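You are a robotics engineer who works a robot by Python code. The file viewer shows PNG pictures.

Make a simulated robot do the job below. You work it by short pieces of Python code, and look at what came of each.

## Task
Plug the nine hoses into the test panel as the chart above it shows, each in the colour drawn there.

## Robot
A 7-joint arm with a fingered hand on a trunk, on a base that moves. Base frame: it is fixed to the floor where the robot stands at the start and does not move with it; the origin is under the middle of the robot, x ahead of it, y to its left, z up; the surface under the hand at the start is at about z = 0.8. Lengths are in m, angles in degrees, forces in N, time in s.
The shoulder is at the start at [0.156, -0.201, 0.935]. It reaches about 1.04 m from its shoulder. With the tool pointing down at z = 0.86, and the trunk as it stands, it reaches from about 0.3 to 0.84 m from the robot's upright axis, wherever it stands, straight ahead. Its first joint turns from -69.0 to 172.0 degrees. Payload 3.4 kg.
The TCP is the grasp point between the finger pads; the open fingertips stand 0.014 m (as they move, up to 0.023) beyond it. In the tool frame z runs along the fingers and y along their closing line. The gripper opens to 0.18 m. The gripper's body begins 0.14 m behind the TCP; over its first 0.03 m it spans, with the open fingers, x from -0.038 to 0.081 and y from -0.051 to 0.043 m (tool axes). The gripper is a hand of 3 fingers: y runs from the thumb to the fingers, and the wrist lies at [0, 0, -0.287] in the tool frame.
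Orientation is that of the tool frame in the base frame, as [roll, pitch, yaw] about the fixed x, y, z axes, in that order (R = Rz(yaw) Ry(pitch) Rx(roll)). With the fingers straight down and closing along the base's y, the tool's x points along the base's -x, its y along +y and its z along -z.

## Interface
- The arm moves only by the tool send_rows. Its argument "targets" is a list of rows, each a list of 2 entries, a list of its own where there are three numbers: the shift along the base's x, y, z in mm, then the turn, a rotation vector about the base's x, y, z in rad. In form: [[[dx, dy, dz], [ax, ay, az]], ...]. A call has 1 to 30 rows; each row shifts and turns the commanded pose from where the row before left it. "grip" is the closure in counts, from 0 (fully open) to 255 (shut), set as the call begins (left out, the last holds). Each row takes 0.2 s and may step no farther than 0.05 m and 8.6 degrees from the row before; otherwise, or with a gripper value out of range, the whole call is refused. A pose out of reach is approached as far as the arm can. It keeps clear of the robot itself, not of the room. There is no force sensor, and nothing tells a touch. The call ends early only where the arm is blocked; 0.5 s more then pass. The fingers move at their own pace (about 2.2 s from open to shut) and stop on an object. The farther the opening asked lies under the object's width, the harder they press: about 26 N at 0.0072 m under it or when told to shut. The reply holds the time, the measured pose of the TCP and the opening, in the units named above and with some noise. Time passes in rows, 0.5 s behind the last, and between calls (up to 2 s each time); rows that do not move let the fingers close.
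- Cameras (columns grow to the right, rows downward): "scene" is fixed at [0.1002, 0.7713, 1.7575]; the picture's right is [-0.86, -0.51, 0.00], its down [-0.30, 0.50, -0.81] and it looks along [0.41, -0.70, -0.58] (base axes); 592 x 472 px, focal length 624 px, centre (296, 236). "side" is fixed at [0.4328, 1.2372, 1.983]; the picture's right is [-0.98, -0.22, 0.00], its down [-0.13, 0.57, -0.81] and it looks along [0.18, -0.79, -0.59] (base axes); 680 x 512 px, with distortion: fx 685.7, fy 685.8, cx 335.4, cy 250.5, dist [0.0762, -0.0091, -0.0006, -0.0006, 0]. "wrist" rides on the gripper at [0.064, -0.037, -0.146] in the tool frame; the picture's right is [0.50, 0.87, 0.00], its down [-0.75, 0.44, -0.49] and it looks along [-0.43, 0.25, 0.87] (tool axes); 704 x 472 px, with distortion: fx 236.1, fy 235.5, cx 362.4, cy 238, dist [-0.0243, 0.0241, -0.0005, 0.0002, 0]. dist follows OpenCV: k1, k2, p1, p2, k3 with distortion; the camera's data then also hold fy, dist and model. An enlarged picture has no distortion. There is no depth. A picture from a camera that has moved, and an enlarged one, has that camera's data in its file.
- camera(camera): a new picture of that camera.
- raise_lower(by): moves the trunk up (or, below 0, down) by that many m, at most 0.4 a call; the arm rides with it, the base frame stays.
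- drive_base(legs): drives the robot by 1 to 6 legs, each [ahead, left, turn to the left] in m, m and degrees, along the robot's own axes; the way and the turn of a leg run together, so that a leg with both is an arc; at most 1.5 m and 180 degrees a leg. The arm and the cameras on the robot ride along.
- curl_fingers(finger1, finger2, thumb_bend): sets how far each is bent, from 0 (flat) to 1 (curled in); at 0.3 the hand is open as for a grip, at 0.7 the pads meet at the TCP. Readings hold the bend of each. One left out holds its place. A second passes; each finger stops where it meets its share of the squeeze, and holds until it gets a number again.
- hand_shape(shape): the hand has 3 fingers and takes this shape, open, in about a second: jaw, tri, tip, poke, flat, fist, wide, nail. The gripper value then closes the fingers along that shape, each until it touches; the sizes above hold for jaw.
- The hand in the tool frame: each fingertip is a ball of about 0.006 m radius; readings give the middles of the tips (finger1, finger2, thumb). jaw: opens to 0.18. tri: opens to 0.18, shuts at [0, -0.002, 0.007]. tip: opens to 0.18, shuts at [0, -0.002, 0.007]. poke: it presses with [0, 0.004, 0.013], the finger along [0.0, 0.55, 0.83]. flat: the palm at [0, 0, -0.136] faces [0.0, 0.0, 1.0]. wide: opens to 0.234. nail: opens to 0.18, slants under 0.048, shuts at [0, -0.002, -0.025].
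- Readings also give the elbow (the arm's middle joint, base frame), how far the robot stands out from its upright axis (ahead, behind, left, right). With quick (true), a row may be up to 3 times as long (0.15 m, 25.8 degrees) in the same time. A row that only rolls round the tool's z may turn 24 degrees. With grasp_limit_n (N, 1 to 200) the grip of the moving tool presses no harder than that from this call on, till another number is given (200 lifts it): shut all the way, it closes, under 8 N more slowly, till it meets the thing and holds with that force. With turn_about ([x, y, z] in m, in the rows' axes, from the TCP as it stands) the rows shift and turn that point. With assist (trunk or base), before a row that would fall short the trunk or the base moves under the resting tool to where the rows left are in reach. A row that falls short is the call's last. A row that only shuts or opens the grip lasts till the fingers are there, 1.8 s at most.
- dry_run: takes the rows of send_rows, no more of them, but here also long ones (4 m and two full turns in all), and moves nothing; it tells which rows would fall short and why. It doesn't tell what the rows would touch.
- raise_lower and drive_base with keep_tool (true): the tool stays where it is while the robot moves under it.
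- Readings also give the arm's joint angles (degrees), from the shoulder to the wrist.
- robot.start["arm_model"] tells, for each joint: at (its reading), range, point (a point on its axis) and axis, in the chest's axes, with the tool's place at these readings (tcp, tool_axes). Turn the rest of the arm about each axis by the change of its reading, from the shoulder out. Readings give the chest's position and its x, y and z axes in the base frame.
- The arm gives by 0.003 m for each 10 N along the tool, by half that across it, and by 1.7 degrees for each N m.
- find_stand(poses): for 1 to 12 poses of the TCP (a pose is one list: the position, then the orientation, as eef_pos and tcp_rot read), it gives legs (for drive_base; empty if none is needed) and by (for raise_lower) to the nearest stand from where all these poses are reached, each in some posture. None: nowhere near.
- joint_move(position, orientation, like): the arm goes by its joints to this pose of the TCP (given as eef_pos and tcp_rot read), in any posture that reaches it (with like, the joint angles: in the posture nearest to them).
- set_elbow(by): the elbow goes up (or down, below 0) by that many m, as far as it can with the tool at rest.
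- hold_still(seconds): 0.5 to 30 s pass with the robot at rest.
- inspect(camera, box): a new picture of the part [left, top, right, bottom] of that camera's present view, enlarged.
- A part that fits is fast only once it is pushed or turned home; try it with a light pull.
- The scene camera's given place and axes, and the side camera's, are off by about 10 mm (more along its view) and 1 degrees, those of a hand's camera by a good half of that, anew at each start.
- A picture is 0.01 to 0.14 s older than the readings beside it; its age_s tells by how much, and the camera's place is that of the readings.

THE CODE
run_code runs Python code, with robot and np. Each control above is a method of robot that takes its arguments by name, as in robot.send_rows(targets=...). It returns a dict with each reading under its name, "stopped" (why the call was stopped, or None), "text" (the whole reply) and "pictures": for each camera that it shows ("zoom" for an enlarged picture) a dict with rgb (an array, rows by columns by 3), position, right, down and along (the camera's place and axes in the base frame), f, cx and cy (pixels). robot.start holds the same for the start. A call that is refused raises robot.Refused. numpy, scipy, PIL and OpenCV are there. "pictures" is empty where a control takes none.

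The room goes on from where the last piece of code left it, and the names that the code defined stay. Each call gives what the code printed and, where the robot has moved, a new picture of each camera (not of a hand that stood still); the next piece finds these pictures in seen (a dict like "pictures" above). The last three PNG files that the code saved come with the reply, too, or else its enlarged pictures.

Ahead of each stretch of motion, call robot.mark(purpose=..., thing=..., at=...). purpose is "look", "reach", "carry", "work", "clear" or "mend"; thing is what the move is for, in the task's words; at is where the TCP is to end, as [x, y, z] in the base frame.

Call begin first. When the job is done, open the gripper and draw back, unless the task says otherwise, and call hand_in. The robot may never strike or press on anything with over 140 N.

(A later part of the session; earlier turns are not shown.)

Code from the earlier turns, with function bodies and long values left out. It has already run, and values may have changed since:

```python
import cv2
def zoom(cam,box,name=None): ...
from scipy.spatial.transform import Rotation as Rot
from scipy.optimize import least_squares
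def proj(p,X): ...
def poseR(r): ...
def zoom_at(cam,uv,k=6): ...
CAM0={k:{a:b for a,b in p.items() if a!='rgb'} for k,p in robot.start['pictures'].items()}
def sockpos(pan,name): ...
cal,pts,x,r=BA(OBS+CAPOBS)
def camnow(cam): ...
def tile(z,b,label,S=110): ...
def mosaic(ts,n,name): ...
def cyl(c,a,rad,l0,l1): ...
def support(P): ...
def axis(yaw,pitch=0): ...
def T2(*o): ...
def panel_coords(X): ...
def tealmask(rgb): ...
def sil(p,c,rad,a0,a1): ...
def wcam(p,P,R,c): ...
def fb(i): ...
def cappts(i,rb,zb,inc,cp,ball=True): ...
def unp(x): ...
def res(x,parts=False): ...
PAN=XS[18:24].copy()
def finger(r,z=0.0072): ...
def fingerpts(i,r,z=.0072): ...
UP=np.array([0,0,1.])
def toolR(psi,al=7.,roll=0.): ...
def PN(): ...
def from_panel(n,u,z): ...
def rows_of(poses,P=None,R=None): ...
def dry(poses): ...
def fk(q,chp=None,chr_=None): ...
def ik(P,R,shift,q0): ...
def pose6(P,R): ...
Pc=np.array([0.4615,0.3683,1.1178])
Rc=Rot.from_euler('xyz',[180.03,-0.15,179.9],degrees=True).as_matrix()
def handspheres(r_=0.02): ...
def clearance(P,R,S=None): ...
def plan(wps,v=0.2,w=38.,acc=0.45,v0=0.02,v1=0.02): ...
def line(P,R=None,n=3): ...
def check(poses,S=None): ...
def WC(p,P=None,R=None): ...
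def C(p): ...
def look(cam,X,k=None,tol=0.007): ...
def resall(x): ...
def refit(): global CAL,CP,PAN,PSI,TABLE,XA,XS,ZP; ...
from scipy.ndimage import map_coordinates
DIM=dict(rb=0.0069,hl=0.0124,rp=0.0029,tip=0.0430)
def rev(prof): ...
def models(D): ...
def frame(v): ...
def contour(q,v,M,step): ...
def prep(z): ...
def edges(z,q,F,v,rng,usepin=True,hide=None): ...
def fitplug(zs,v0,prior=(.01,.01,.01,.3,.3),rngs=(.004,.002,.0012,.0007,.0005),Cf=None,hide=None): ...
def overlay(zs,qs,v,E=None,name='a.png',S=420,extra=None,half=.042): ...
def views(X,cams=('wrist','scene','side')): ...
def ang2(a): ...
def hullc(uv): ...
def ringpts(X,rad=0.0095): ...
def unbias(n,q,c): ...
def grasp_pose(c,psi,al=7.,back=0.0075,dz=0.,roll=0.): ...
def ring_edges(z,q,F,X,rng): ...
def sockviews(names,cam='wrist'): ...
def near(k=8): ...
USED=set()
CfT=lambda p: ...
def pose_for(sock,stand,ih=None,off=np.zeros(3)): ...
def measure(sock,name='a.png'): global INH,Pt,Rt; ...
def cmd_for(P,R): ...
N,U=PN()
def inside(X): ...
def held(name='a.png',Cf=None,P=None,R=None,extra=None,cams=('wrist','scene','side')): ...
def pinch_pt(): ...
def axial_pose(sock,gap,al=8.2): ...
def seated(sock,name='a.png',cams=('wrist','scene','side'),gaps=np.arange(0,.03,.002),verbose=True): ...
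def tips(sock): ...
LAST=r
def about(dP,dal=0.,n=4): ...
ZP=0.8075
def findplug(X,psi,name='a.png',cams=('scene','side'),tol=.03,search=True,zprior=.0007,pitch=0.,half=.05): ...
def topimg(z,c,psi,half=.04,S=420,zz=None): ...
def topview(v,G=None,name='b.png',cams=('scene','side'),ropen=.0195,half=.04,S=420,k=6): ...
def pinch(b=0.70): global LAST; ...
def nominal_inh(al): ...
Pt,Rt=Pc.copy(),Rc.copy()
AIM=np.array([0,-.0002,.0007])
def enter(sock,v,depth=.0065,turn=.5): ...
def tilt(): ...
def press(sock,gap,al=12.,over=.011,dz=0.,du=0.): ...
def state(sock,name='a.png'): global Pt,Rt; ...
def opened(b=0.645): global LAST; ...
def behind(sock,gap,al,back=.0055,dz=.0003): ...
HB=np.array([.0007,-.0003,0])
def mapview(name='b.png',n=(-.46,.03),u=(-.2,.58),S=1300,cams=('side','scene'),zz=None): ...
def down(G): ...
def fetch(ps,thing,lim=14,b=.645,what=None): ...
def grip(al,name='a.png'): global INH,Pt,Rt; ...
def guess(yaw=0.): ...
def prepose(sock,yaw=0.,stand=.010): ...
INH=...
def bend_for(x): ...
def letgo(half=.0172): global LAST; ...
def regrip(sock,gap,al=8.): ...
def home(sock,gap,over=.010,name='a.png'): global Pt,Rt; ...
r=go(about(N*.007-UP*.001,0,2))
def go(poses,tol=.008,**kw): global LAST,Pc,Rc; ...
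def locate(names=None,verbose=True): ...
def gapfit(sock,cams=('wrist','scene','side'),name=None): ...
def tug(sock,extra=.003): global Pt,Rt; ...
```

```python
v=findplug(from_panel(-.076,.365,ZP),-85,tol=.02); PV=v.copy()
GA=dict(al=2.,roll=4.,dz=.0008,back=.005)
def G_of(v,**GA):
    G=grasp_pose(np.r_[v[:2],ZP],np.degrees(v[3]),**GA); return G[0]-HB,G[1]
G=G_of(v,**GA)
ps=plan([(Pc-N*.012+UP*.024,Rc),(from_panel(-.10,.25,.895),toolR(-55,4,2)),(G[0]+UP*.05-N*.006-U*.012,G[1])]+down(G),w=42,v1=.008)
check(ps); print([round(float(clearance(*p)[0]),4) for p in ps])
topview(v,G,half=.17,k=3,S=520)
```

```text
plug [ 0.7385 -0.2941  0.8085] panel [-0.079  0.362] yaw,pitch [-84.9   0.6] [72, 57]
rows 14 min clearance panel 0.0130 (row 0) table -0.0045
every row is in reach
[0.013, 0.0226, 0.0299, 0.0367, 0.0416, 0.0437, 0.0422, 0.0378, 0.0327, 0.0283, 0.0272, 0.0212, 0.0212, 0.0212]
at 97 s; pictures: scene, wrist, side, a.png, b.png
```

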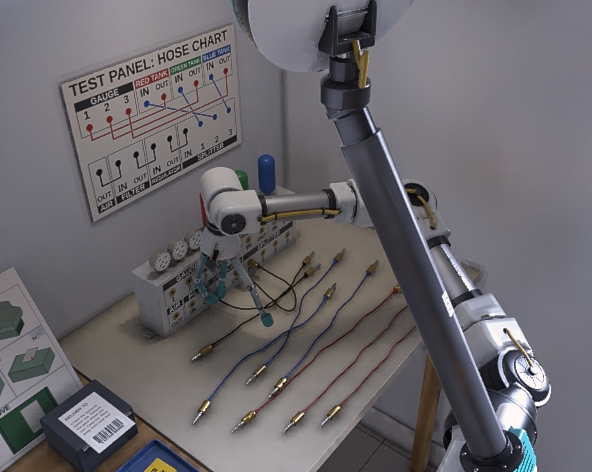

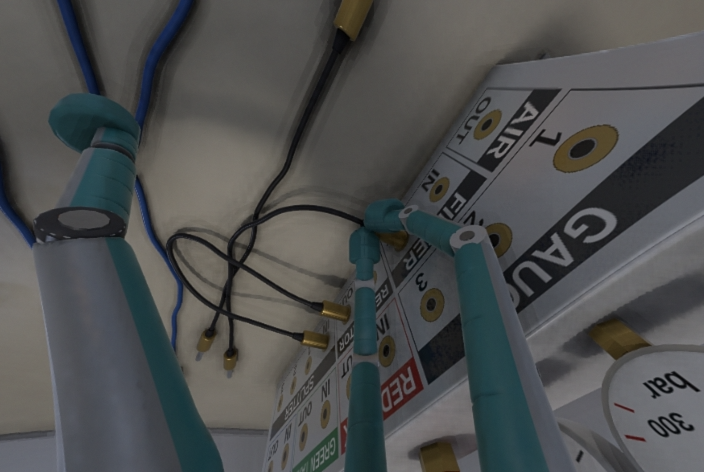

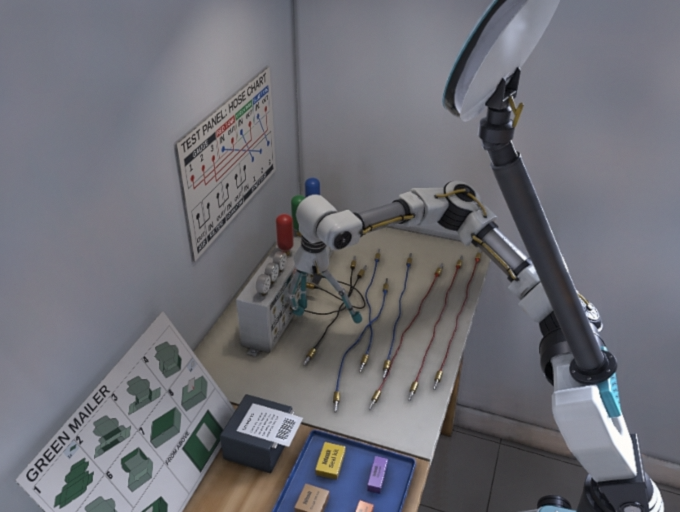

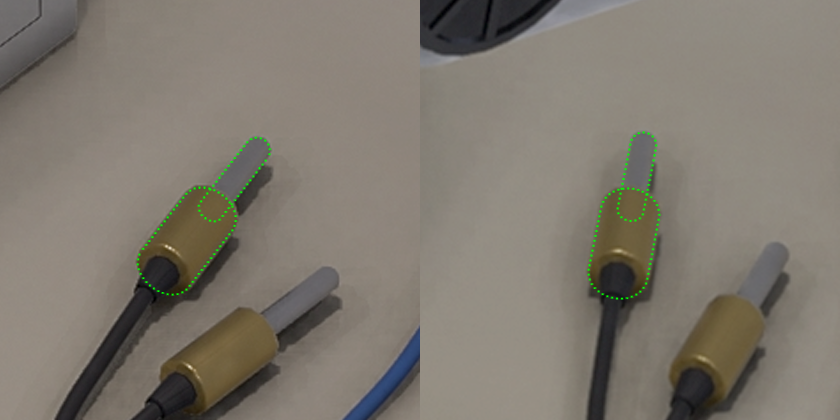

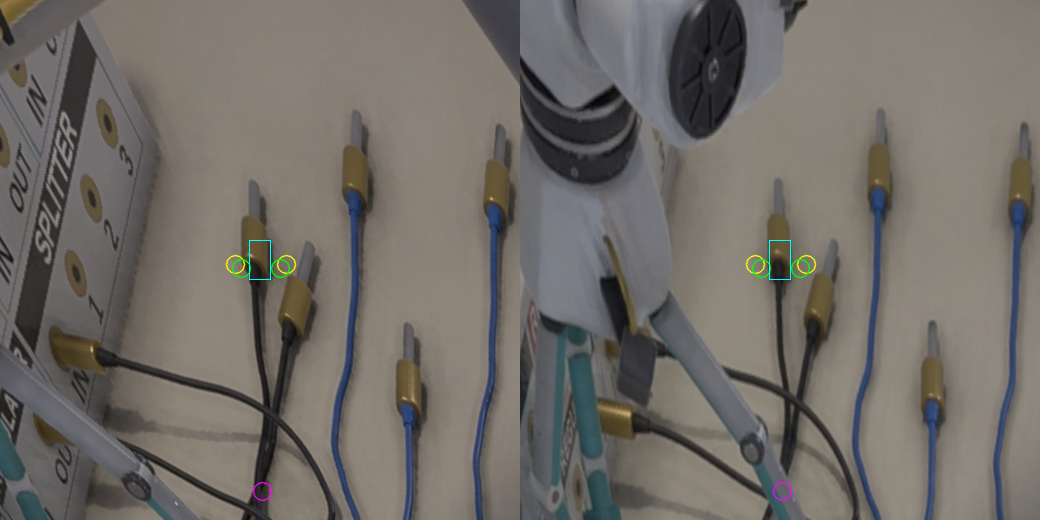

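```python
def grip(al,name='a.png',b=.682):
    global INH,Pt,Rt
    pinch(b); INH=nominal_inh(al); INH=(INH[0]-INH[1]*.0025,INH[1]); Pt,Rt=locate()
    v,INH=held(name,Cf=CfT,P=Pt,R=Rt); t=np.mean(LAST['fingertips'][:2],0); p=pinch_pt()
    print('pinch behind the middle %.1f mm, axis below the tips %.1f mm'%((INH[0]-p)@INH[1]*1000,(p-t)[2]*1000)); return v
GA=dict(al=2.,roll=1.,dz=.0003,back=.005); G=G_of(PV,**GA)
ps=plan([(Pc-N*.012+UP*.026,Rc),(from_panel(-.10,.25,.895),toolR(-55,4,1)),(G[0]+UP*.05-N*.006-U*.012,G[1])]+down(G),w=42,v1=.008)
if check(ps):
    fetch(ps,'black hose plug')
    v=grip(2); gapfit('b2',cams=('scene','side'))
```

```text
rows 14 min clearance panel 0.0126 (row 0) table -0.0037
every row is in reach
t 102.1 cmd [ 0.7365 -0.2813  0.8157] err mm [ 0.3 -0.2  1.4] deg [0.2 0.2 0.3] q [153, 58, -115, 88, 105, -97, 110] elbow [0.37, -0.34, 1.06] 
open tips [[0.0173, 0.011, 0.0079], [-0.0173, 0.0105, 0.0079], [-0.0005, -0.1377, -0.0147]]
tips [[10.7, 5.0, 7.4], [-10.5, 5.1, 8.0]] apart 21.2 None
hand off by [ 0.8 -1.5  0.1] [-0.03  0.27  0.44] 5 rings, res mm 0.03
held [ 0.7386 -0.2927  0.8074] [-82.5   0.6] [88, 41, 30] in hand [0.1 9.6 8.8] [0.034 0.999 0.026]
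pinch behind the middle 4.6 mm, axis below the tips 1.0 mm
b2 gap mm, score {'scene': (np.float64(0.5), np.float32(0.2)), 'side': (np.float64(-0.2), np.float32(0.12))}
at 103 s; pictures: scene, wrist, side, a.png
```

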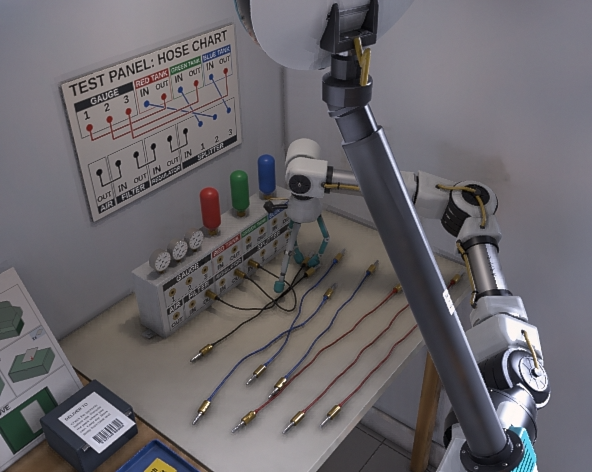

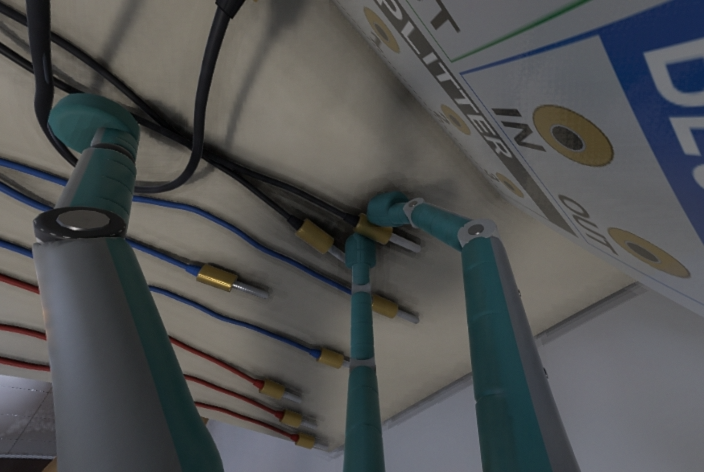

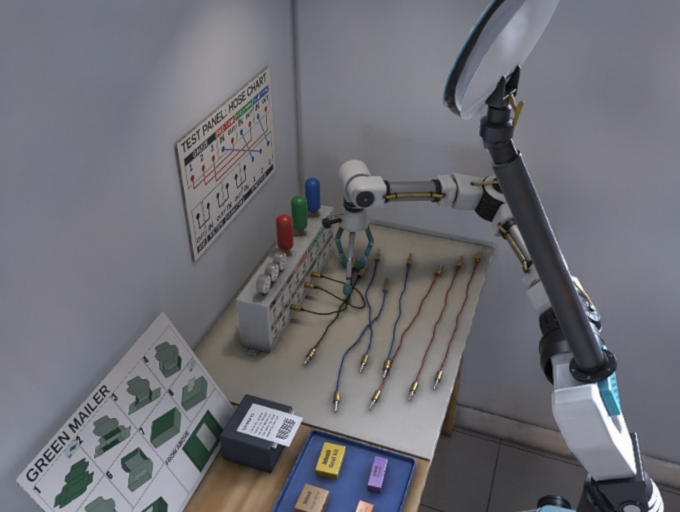

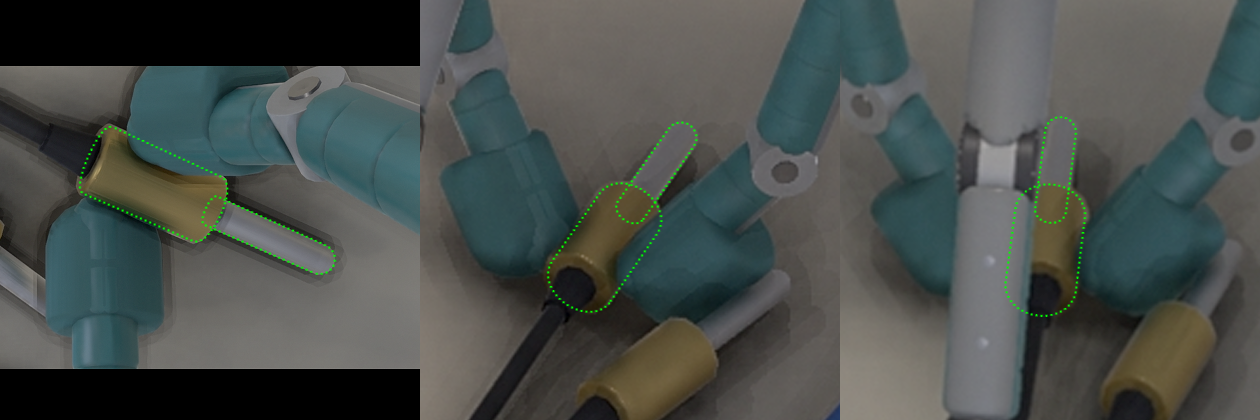

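```python
P_,R_=prepose('b3',0)
robot.mark(purpose='carry',thing='black hose plug',at=P_.round(3).tolist())
ps=plan([(Pc+UP*.024-N*.004-U*.002,Rc),(from_panel(-.165,.315,.848),toolR(-76,2)),(from_panel(-.225,.24,.852),toolR(-52,2)),(from_panel(-.175,.165,.858),toolR(-22,2)),(P_-N*.018+UP*.002,R_),(P_,R_)],v=.15,w=36,v0=.015,acc=.25)
if check(ps):
    r=go(ps); print(r['fingertips']); INH=guess(0)
    v=measure('b3')
```

```text
rows 19 min clearance panel 0.0174 (row 0) table 0.0040
every row is in reach
t 107.5 cmd [ 0.7791 -0.0796  0.8514] err mm [ 0.7 -1.9  0.9] deg [-0.  -0.1  0.2] q [144, 42, -99, 87, 108, -99, 52] elbow [0.45, -0.25, 1.07] 
[[0.0108, 0.0062, 0.0076], [-0.0109, 0.0063, 0.0076], [-0.0005, -0.1377, -0.0147]]
hand off by [ 0.5 -1.3  0.1] [-0.07 -0.16  0.22] 6 rings, res mm 0.04
held [ 0.7908 -0.0823  0.8422] [-4.9  2.3] [87, 31, 38] in hand [-0.  11.   9.6] [ 0.026  1.    -0.012]
tip in/right/up mm [-9.5 -0.2  2.2] yaw,pitch [1.7 2.3]
at 108 s; pictures: scene, wrist, side, a.png
```

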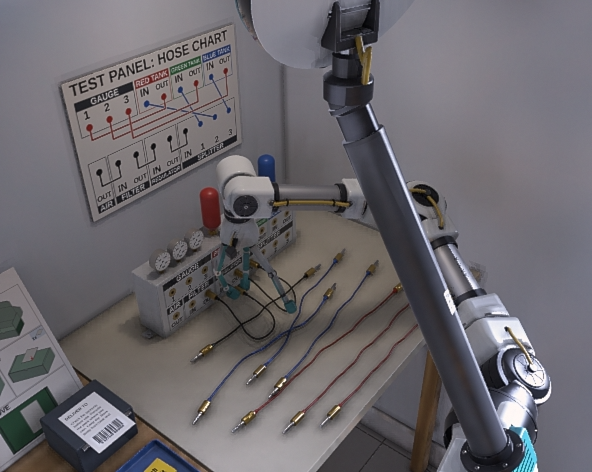

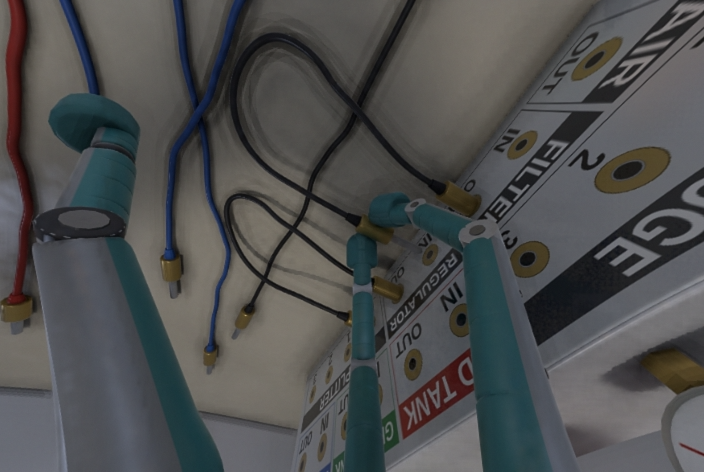

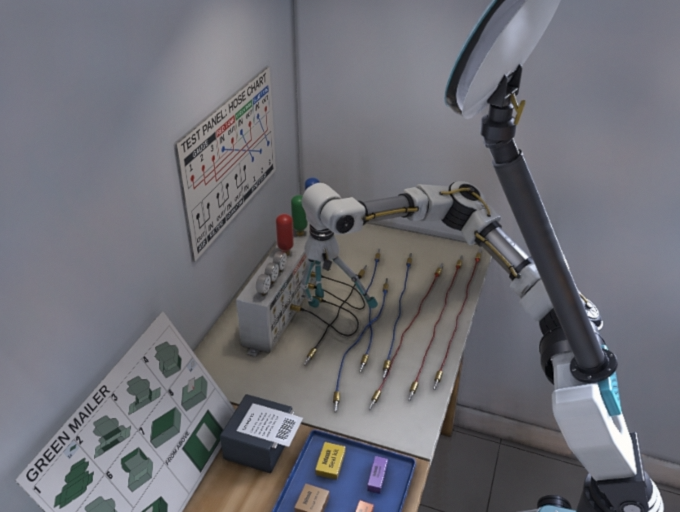

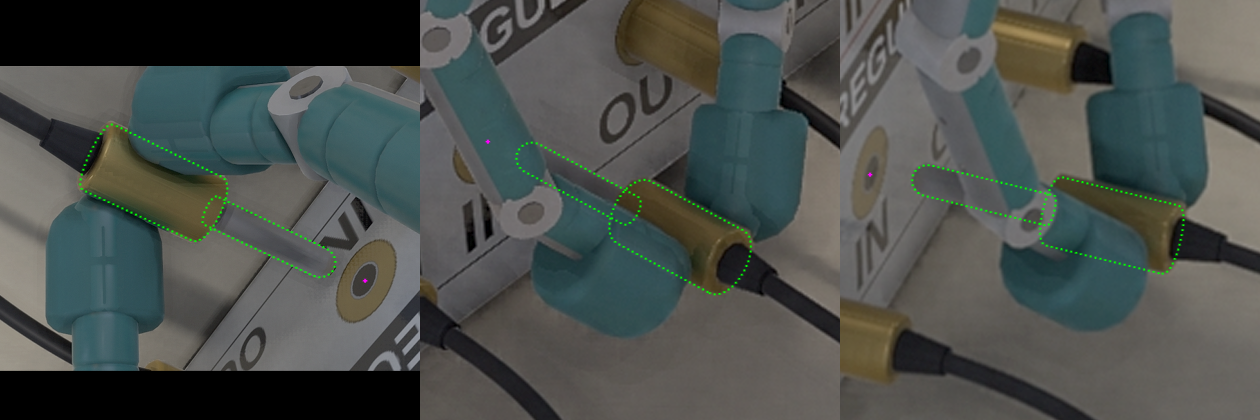

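```python
def home(sock,gap,over=.0155,name='a.png'):
    global Pt,Rt
    Pt,Rt=locate(); T=tips(sock); m=T.mean(0); N,U=PN()
    if not(m[0]<-(gap+.026+.002) and abs(T[0,1]-T[1,1])<.017 and abs(m[2])<.004): print('NOT ON THE BOOT'); state(sock); return None
    d=gap+over; r=go(about(N*d-U*m[1]*.5-UP*np.clip(m[2]-.0003,-.0015,.0015)*.5,0,int(np.ceil(d/.0045))),tol=.016); print(r['fingertips'][:2])
    return state(sock,name)
def start_in(sock,v,thing):
    N,U=PN(); ps=enter(sock,v,depth=.0065); ps.append((ps[-1][0]+N*.004,ps[-1][1]))
    robot.mark(purpose='work',thing=thing,at=(ps[-1][0]+N*.015).round(3).tolist())
    go(ps); return state(sock,'b.png')
def plug_in(sock,v,thing,al=8.):
    v,gap,T=start_in(sock,v,thing)
    f=v[:3]+axis(v[3],v[4])*(DIM['hl']+gap)-sockpos(PAN,sock)
    if not(.015<gap<.0228 and np.linalg.norm(f-UP*.0005)<.002): print('NOT IN AS EXPECTED'); return False
    regrip(sock,gap,al); out=home(sock,gap)
    if out is None: return False
    v,gap,T=out
    if gap>.0012 or T.mean(0)[0]<-.034: print('NOT HOME YET'); return False
    tug(sock); USED.add(sock); return True
print(plug_in('b3',v,'black hose plug'))
```

```text
t 109.2 cmd [ 0.7993 -0.0806  0.8518] err mm [-0.5 -1.8  1.3] deg [0.  0.1 0.1] q [143, 38, -99, 80, 108, -100, 49] elbow [0.47, -0.24, 1.07] 
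hand off by [-0.3 -1.2  0.6] [-0.12  0.01  0.19] 6 rings, res mm 0.05
b3 gap mm 20.6 (coarse 20) axis at the face right/up [-0.4  0.9] yaw,pitch [-0.5 -1.8] [62, 25, 18]
tips from the socket [[-37.3, -11.1, 3.2], [-37.5, 10.6, 3.2]]
t 111.2 cmd [ 0.7847 -0.0803  0.8483] err mm [0.  0.3 2. ] deg [0.  0.1 0.4] q [146, 45, -100, 94, 103, -94, 55] elbow [0.44, -0.27, 1.07] 
tips [[6.2, 2.2, 6.6], [-6.4, 0.9, 6.5]] apart 12.7 None
hand off by [ 0.5 -0.6  1.2] [-0.02 -0.1   0.4 ] 7 rings, res mm 0.05
tips from the socket [[-54.4, -5.9, 1.6], [-55.6, 6.8, 1.5]]
t 114.7 cmd [ 0.8206 -0.0843  0.8477] err mm [-7.2  0.3  3.4] deg [0.1 0.6 0.5] q [143, 41, -100, 86, 103, -94, 50] elbow [0.46, -0.25, 1.07] 
[[0.0048, -0.0027, 0.0058], [-0.0068, -0.0037, 0.0055]]
hand off by [-6.4  1.3  3.7] [-0.03  0.51  0.53] 7 rings, res mm 0.04
b3 gap mm -0.1 (coarse 0) axis at the face right/up [-0.1 -0.3] yaw,pitch [0.4 1.3] [20, 10, 2]
tips from the socket [[-30.4, -5.8, 3.5], [-31.3, 5.8, 3.7]]
tips from the socket [[-30.4, -5.8, 3.5], [-31.3, 5.8, 3.7]]
t 116.0 cmd [ 0.8049 -0.0824  0.8477] err mm [-0.3  1.1  3.4] deg [-0.1  0.   0.4] q [145, 42, -101, 89, 103, -94, 52] elbow [0.45, -0.26, 1.07] 
hand off by [-0.5  0.7  3.7] [-0.06 -0.08  0.47] 7 rings, res mm 0.05
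tips from the socket [[-31.8, -5.8, 3.8], [-30.9, 5.9, 2.1]]
eased 15.8 mm, tips moved -0.5 mm [[0.0046, 0.0056, 0.0068], [-0.0071, 0.0061, 0.0086]]
True
at 116 s; pictures: scene, wrist, side, b.png, a.png
```

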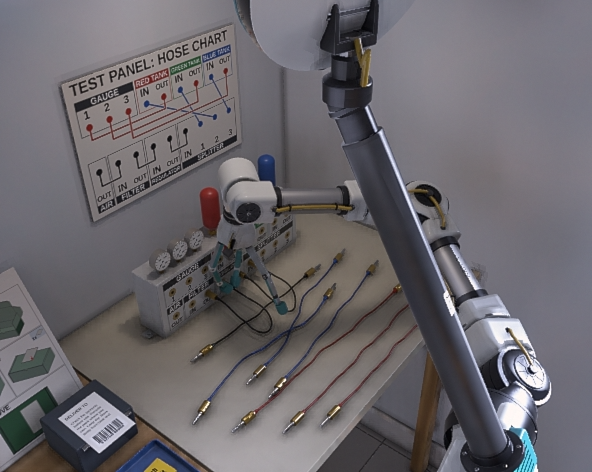

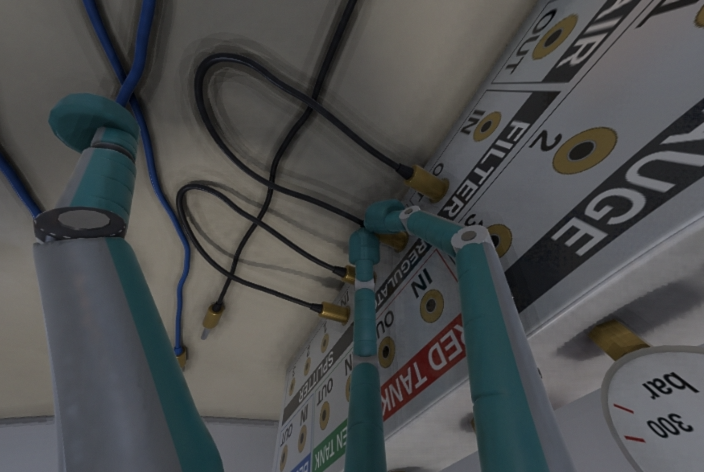

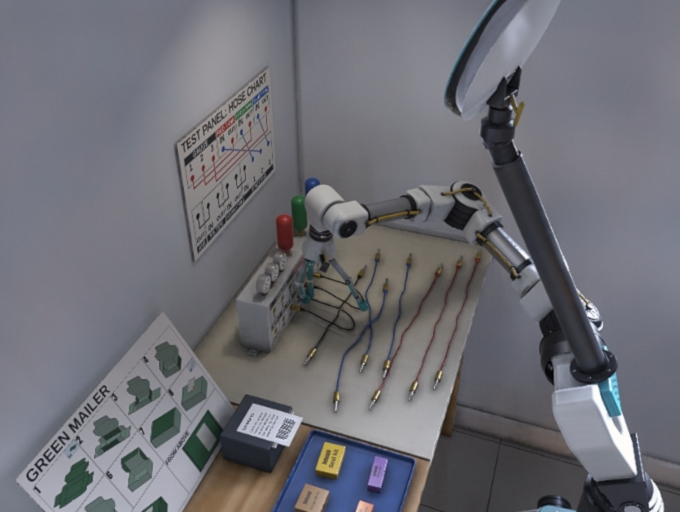

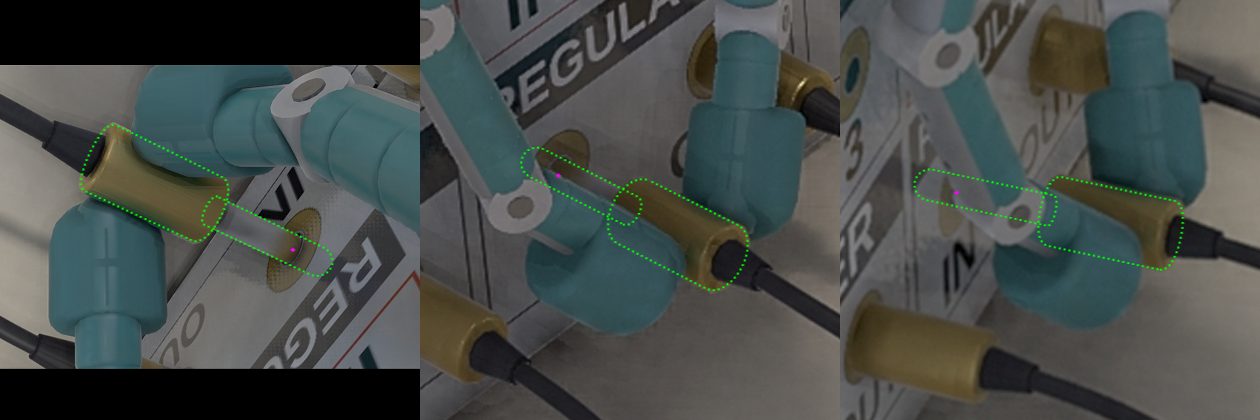

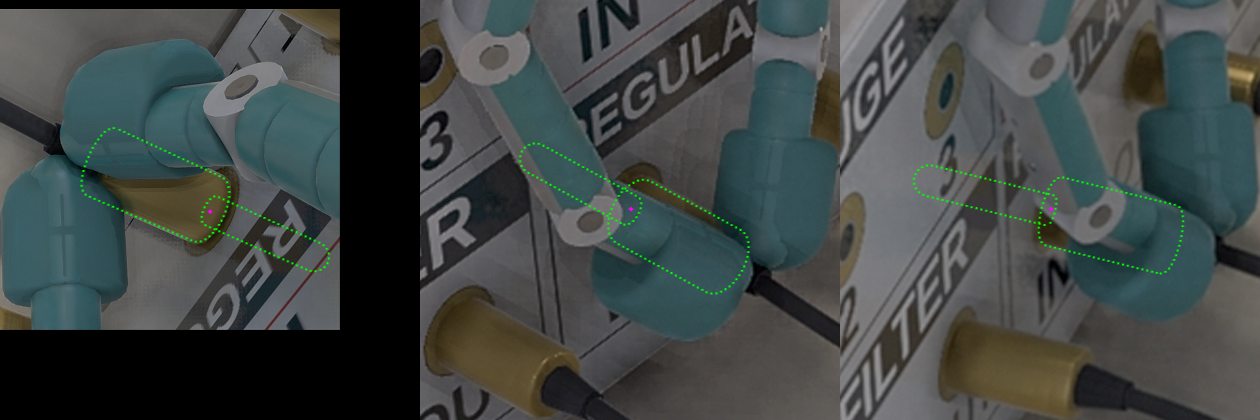

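```python
v=findplug(pts['K3L'],81,search=False); PV=v.copy()
GA=dict(al=-2.,roll=0.,dz=.0003,back=.005); G=G_of(v,**GA)
topview(v,G,half=.17,k=3,S=520)
ps=plan([(Pc-N*.012+UP*.026,Rc),(from_panel(-.105,.075,.885),toolR(42,3))]+down(G),w=42,v1=.008); check(ps)
```

```text
plug [0.7629 0.0796 0.8079] panel [-0.098 -0.012] yaw,pitch [82.   1.2] [108, 80]
rows 15 min clearance panel 0.0121 (row 0) table -0.0038
every row is in reach
at 116 s; pictures: scene, wrist, side, a.png, b.png
```

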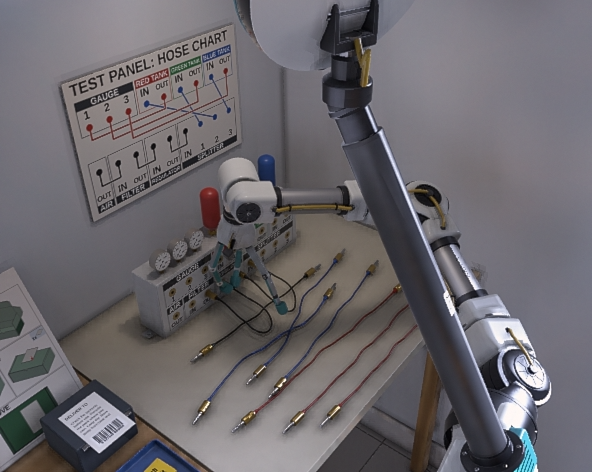

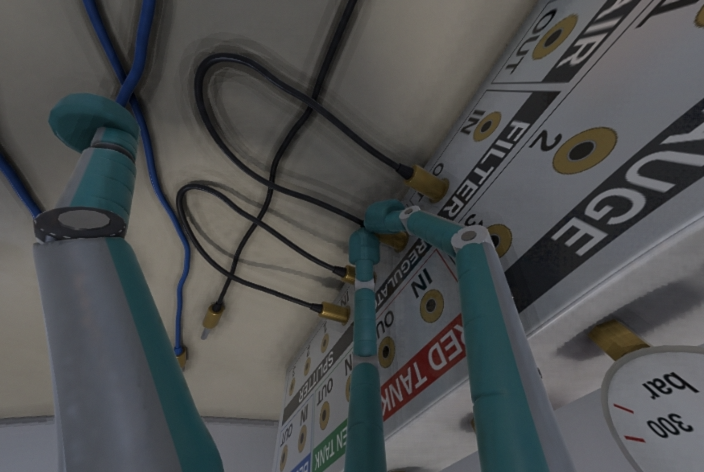

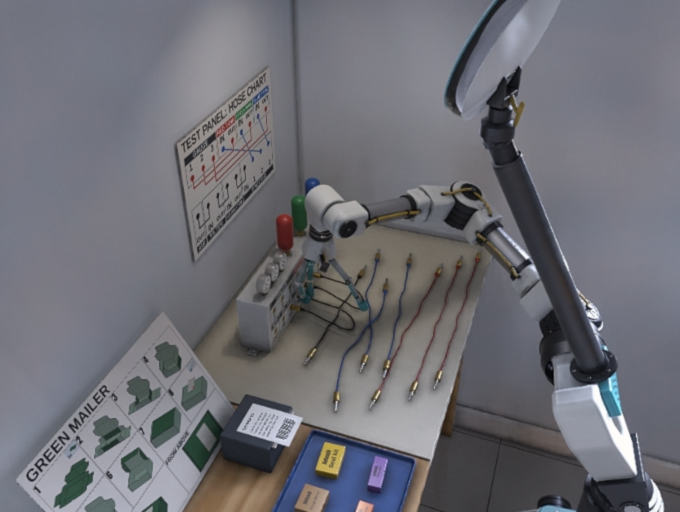

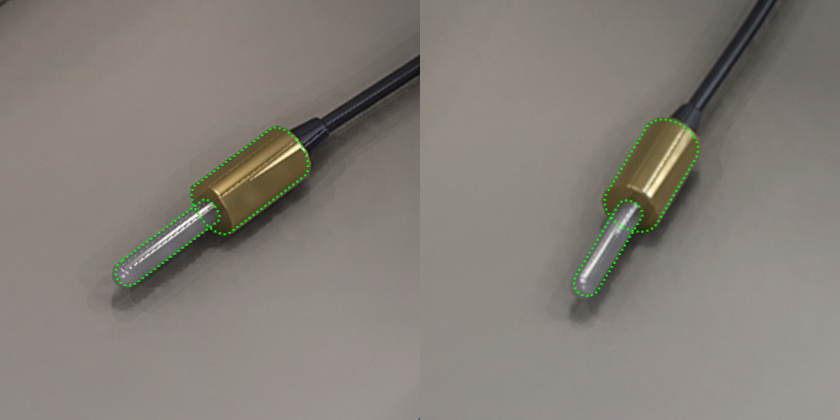

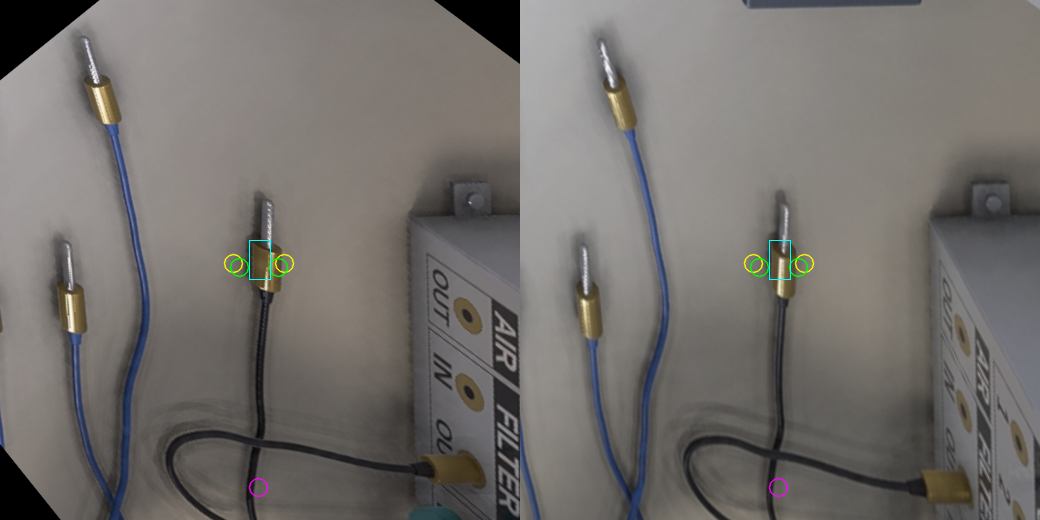

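```python
fetch(ps,'black hose plug'); v=grip(-2,'b.png')
def good():
    t=np.array(LAST['fingertips'][:2]); p=pinch_pt(); d=np.linalg.norm(t[0]-t[1]); b=(INH[0]-p)@INH[1]
    ok=.0195<d<.0255 and .001<b<.0095 and abs((p-t.mean(0))[2])<.003
    if not ok: print('PINCH DOUBTFUL')
    return ok
def carry(sock,via,thing,yaw=0.,lift=.02,v=.15,w=36,dxy=np.zeros(3)):
    global INH
    P_,R_=prepose(sock,yaw); N,U=PN()
    ps=plan([(Pc+UP*lift+dxy,Rc)]+via+[(P_-N*.014+UP*.002,R_),(P_,R_)],v=v,w=w,v0=.015,acc=.25)
    if not check(ps): return None
    robot.mark(purpose='carry',thing=thing,at=P_.round(3).tolist())
    g=guess(yaw); r=go(ps); print(r['fingertips'][:2]); INH=g
    return measure(sock)
if good(): v=carry('b0',[(from_panel(-.095,.004,.85),toolR(40,-1))],'black hose plug',yaw=5)
```

```text
t 120.6 cmd [0.7606 0.068  0.8163] err mm [ 0.2 -0.2  2.2] deg [0.2 0.1 0.2] q [137, 30, -92, 91, 106, -99, -20] elbow [0.51, -0.18, 1.05] 
open tips [[0.0176, 0.0101, 0.0063], [-0.0172, 0.0107, 0.0073], [-0.0005, -0.1377, -0.0147]]
tips [[11.2, 5.2, 8.5], [-11.3, 5.4, 8.1]] apart 22.5 None
hand off by [0.4 0.6 1.3] [ 0.22 -0.21  0.11] 4 rings, res mm 0.05
held [0.7619 0.0772 0.808 ] [80.4  0.4] [94, 66, 50] in hand [0.3 8.9 9.3] [-0.03   0.999 -0.037]
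pinch behind the middle 3.6 mm, axis below the tips 1.1 mm
rows 18 min clearance panel 0.0178 (row 17) table 0.0039
every row is in reach
t 125.8 cmd [0.7972 0.0638 0.8526] err mm [-0.1  0.3  1.6] deg [0.  0.1 0.2] q [144, 24, -101, 75, 115, -98, 62] elbow [0.5, -0.15, 1.09] 
[[0.0121, 0.006, 0.0083], [-0.01, 0.0076, 0.0074]]
hand off by [-0.4  0.2  0.9] [-0.08  0.04  0.27] 6 rings, res mm 0.03
held [0.8068 0.0631 0.8426] [-6.1  3.7] [97, 46, 30] in hand [ 1.1 10.4 10.5] [ 0.092  0.991 -0.101]
tip in/right/up mm [-10.5  -1.4   3.6] yaw,pitch [0.5 3.7]
at 126 s; pictures: scene, wrist, side, b.png, a.png
```

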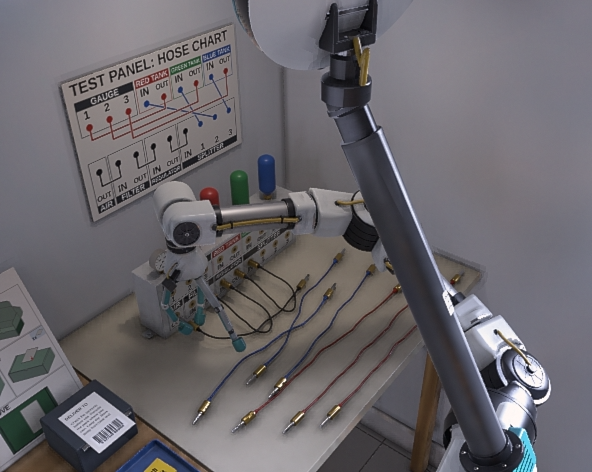

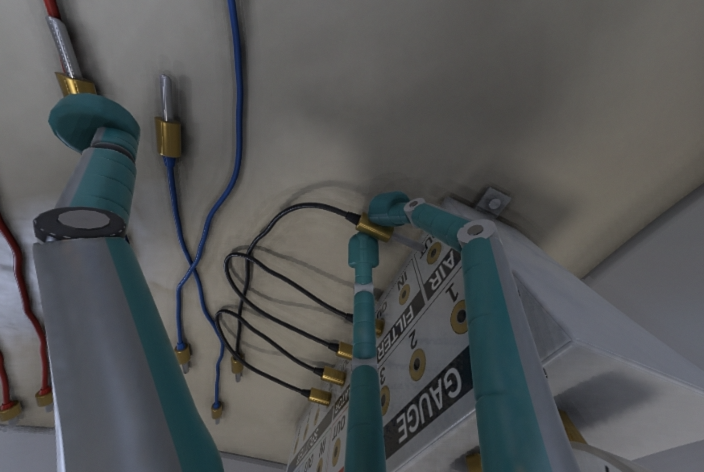

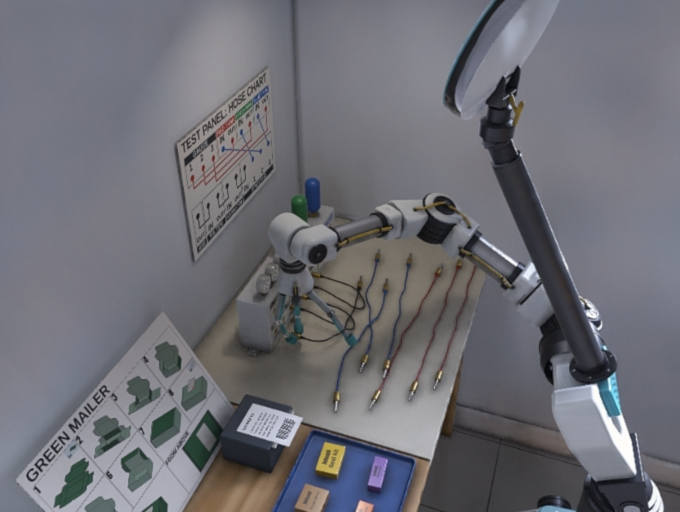

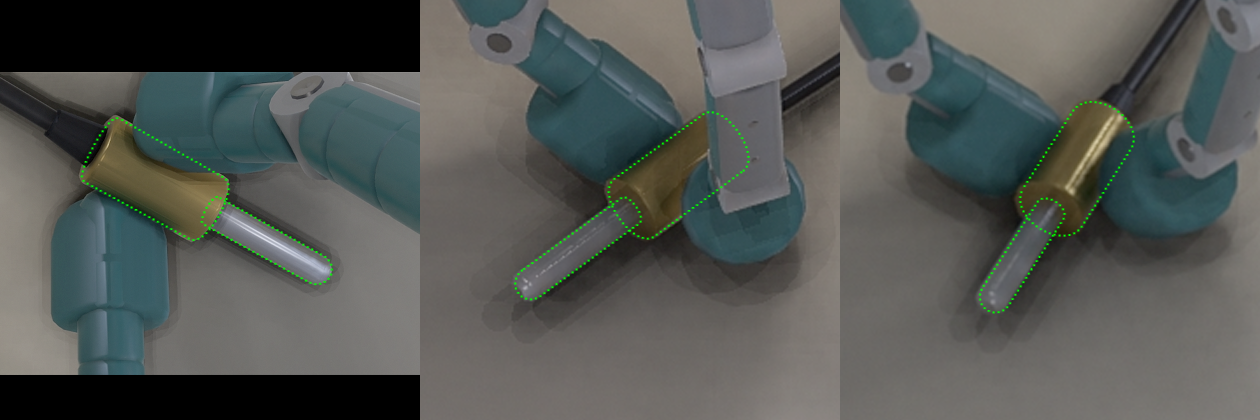

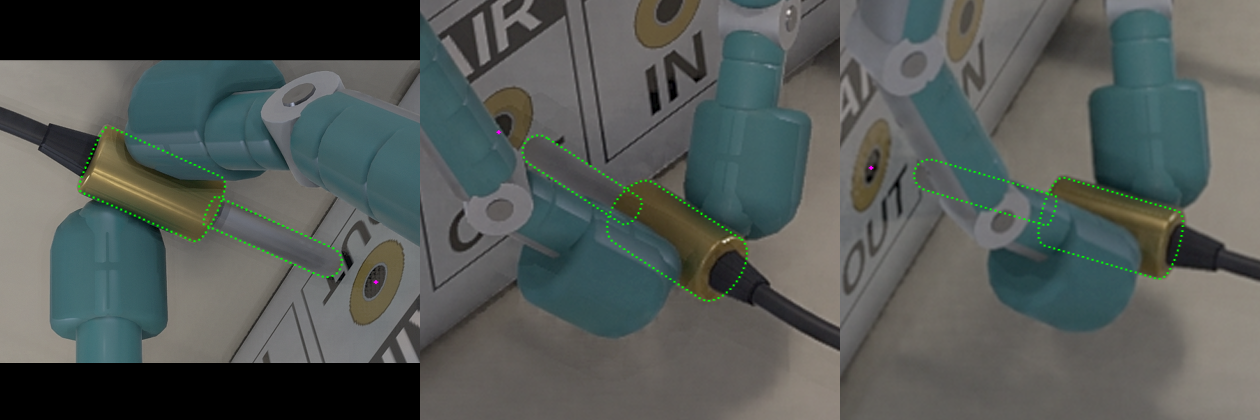

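```python
def enter(sock,v,depth=.0065,turn=.5):
    N,U=PN(); X=sockpos(PAN,sock)+U*AIM[1]+UP*AIM[2]; a=axis(v[3],v[4]); tip=v[:3]+a*DIM['tip']; st=(X-tip)@N
    w=np.cross(a,N)*turn
    if w@U<0 and tilt()<1.5: w=w-U*(w@U)
    w=Rot.from_rotvec(w).as_matrix(); a1=w@a; R1=w@Rc; tl=(tip-Pt)@Rc
    def at(target,R): return (target-R@tl-(Pt-Pc),R)
    s1=min(st,.003); lat=np.linalg.norm(X-N*st-tip); A=at(X-N*s1,R1)
    ps=line(*A,n=max(2,int(np.ceil(lat/.002)))); side=(a1-N*(a1@N))*.044
    ps+=[(A[0]+N*(s1+.001),R1),(A[0]+N*(s1+.004)+side*.25,R1),(A[0]+N*(s1+depth)+side*.75,R1)]
    print('clearance at entry',round(clearance(ps[-1][0]+N*.003,R1,handspheres(.013))[0],4))
    return ps
def guess(yaw=0.):
    c,a=INH; p=pinch_pt(); L=(c-p)@a; b=np.array([np.sin(np.radians(yaw)),np.cos(np.radians(yaw)),a[2]-.04]); b/=np.linalg.norm(b)
    return np.array([p[0],p[1]+.0012,p[2]+.001])+b*L,b
print(plug_in('b0',v,'black hose plug'))
```

```text
clearance at entry 0.0005
t 127.3 cmd [0.8179 0.0606 0.8518] err mm [-1.6  0.1 -0. ] deg [-0.2 -0.1  0.1] q [143, 21, -100, 69, 114, -99, 60] elbow [0.51, -0.13, 1.09] 
hand off by [-0.7  0.7  0.3] [-0.23  0.02  0.24] 6 rings, res mm 0.04
b0 gap mm 20.0 (coarse 20) axis at the face right/up [-0.7  1.3] yaw,pitch [-0.1  2.6] [65, 31, 16]
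tips from the socket [[-36.6, -12.1, 2.3], [-35.7, 10.2, 2.7]]
t 129.6 cmd [0.8021 0.0629 0.8483] err mm [-0.6  0.   1.4] deg [-0.3  0.2  0.2] q [145, 28, -101, 89, 107, -90, 65] elbow [0.49, -0.18, 1.09] 
tips [[5.4, 2.3, 7.6], [-5.9, 0.6, 6.7]] apart 11.5 None
hand off by [0.1 0.5 1. ] [-0.38  0.07  0.27] 6 rings, res mm 0.04
tips from the socket [[-54.0, -6.1, 0.3], [-55.8, 5.2, 1.1]]
t 132.8 cmd [0.8373 0.0585 0.8481] err mm [-6.8  1.8  3.3] deg [-0.3  0.7  0.5] q [145, 25, -102, 80, 107, -91, 59] elbow [0.5, -0.15, 1.09] 
[[0.0052, -0.0024, 0.0055], [-0.0067, -0.0019, 0.0057]]
hand off by [-7.1  2.   3.1] [-0.34  0.71  0.42] 6 rings, res mm 0.05
b0 gap mm 1.7 (coarse 2) axis at the face right/up [-0.2 -0.2] yaw,pitch [-1.1 -1.5] [20, 10, 5]
tips from the socket [[-30.9, -6.3, 3.6], [-30.3, 5.6, 3.6]]
NOT HOME YET
False
at 133 s; pictures: scene, wrist, side, b.png, a.png
```

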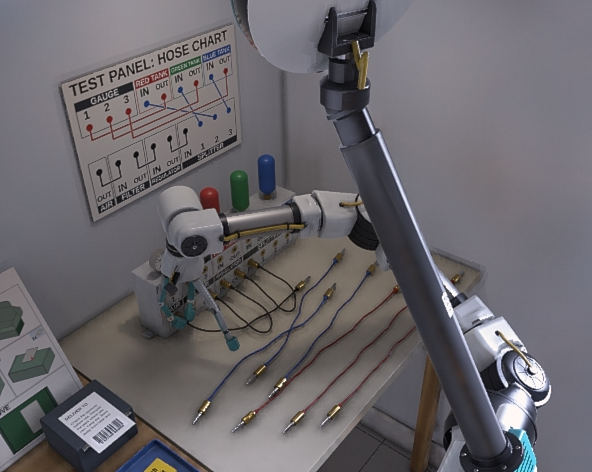

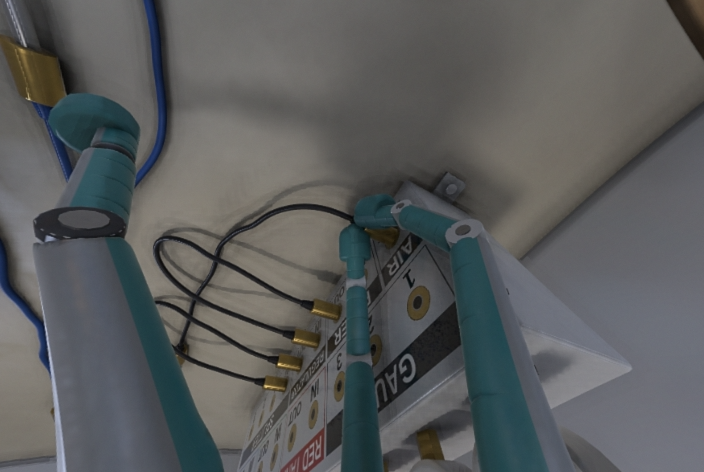

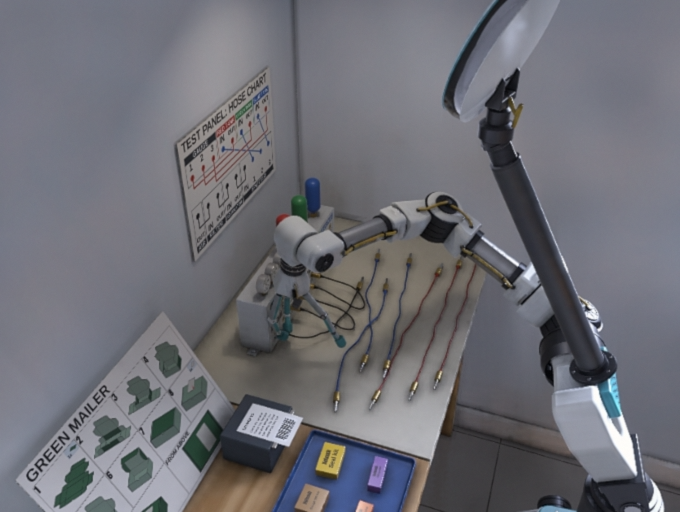

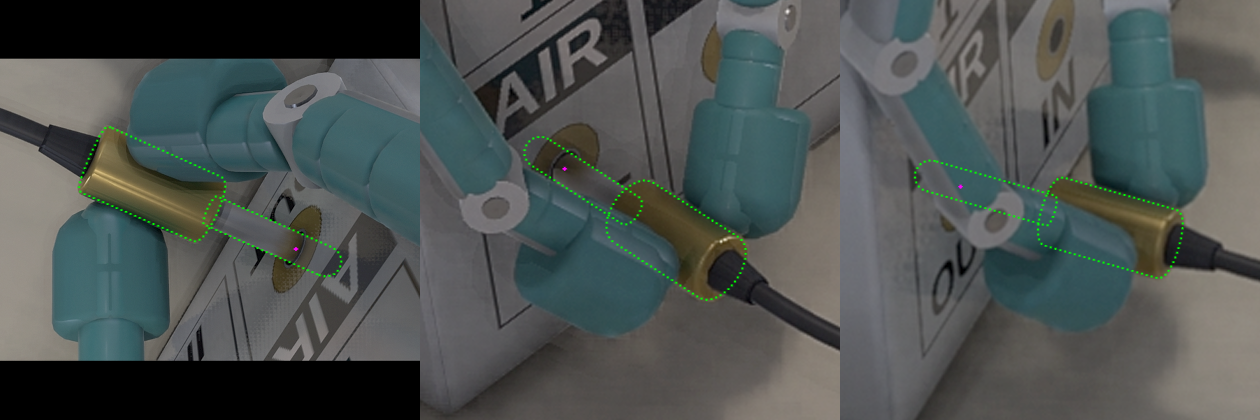

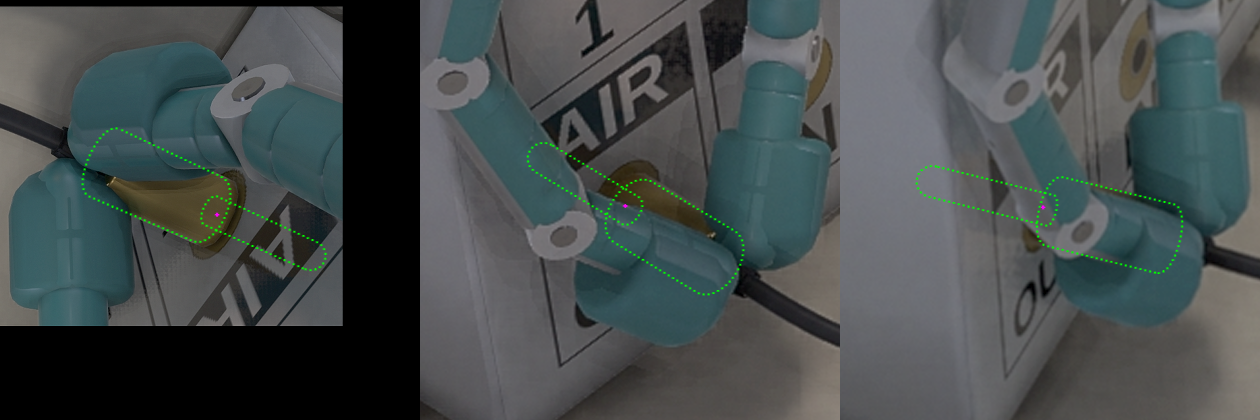

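```python
def closeup(sock,name='a.png',cams=('wrist','scene'),half=.018,S=560):
    X=sockpos(PAN,sock); N,U=PN(); zs=[zoom_at(c,proj(C(CAM0[c]),X-N*.005)[0],7) for c in cams]; ts=[]
    for z in zs:
        q=CfT(z); ppm=q['f']/((X-q['position'])@q['along']); c=proj(q,X-N*.005)[0]; k=S/(2*half*ppm); Mx=np.array([[k,0,S/2-k*c[0]],[0,k,S/2-k*c[1]]])
        im=cv2.warpAffine(z['rgb'],Mx,(S,S),flags=cv2.INTER_CUBIC).astype(float); im=np.clip(255*(im/im.max())**.8,0,255).astype(np.uint8)
        for u in proj(q,ringpts(X+U*AIM[1]+UP*.0003,.007))[::2]: cv2.circle(im,tuple(map(int,np.round((u*k+Mx[:,2])*16))),16,(0,255,0),-1,cv2.LINE_AA,4)
        ts.append(im)
    mosaic(ts,len(ts),name)
closeup('b0'); closeup('b2','b.png')
```

```text
at 133 s; pictures: a.png, b.png
```

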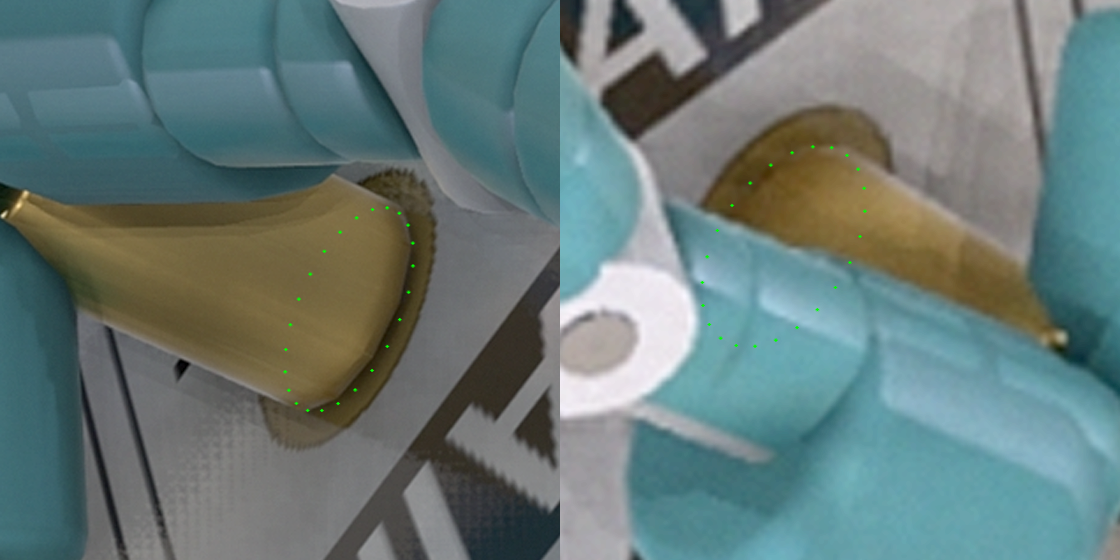

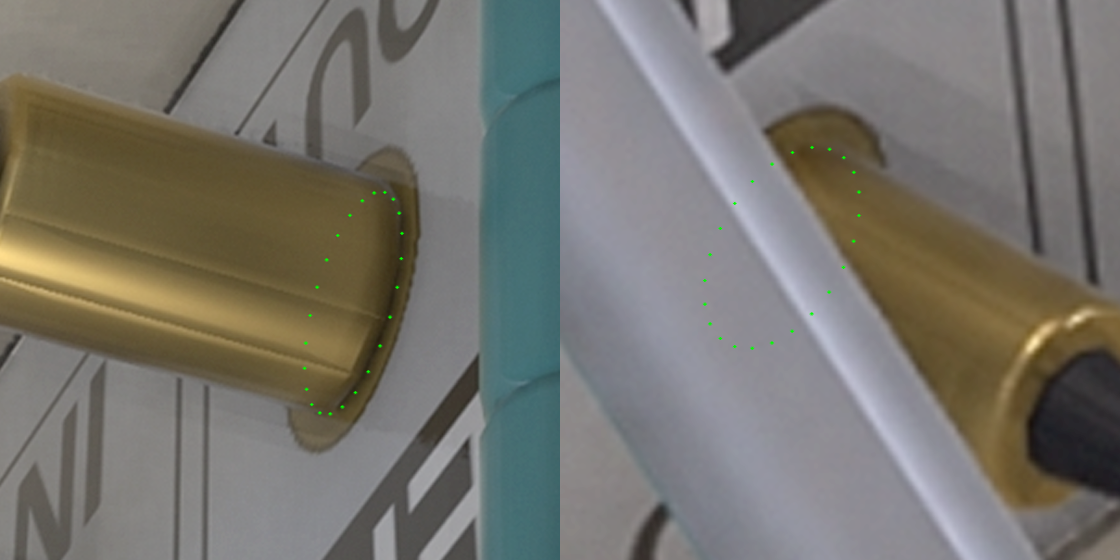

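```python
tug('b0'); USED.add('b0')
mapview('b.png',n=(-.3,.02),u=(-.1,.52),S=900)
v=findplug(from_panel(-.115,.27,ZP),-97,tol=.04)
z=zoom('side',[320,255,400,315],'c.png')
```

```text
tips from the socket [[-30.9, -6.3, 3.6], [-30.3, 5.6, 3.6]]
t 134.0 cmd [0.8219 0.0603 0.8481] err mm [-0.8  0.3  3.3] deg [-0.3  0.1  0.2] q [146, 26, -102, 83, 107, -91, 62] elbow [0.5, -0.17, 1.09] 
hand off by [-1.4  1.2  3.3] [-0.37  0.13  0.29] 6 rings, res mm 0.05
tips from the socket [[-30.8, -7.4, 3.0], [-30.3, 6.0, 3.4]]
eased 15.5 mm, tips moved 0.0 mm [[0.0064, 0.0072, 0.0077], [-0.007, 0.0076, 0.0075]]
plug [ 0.7019 -0.2024  0.8084] panel [-0.126  0.275] yaw,pitch [-93.4   0.4] [82, 62]
at 134 s; pictures: scene, wrist, side, b.png, a.png, c.png
```

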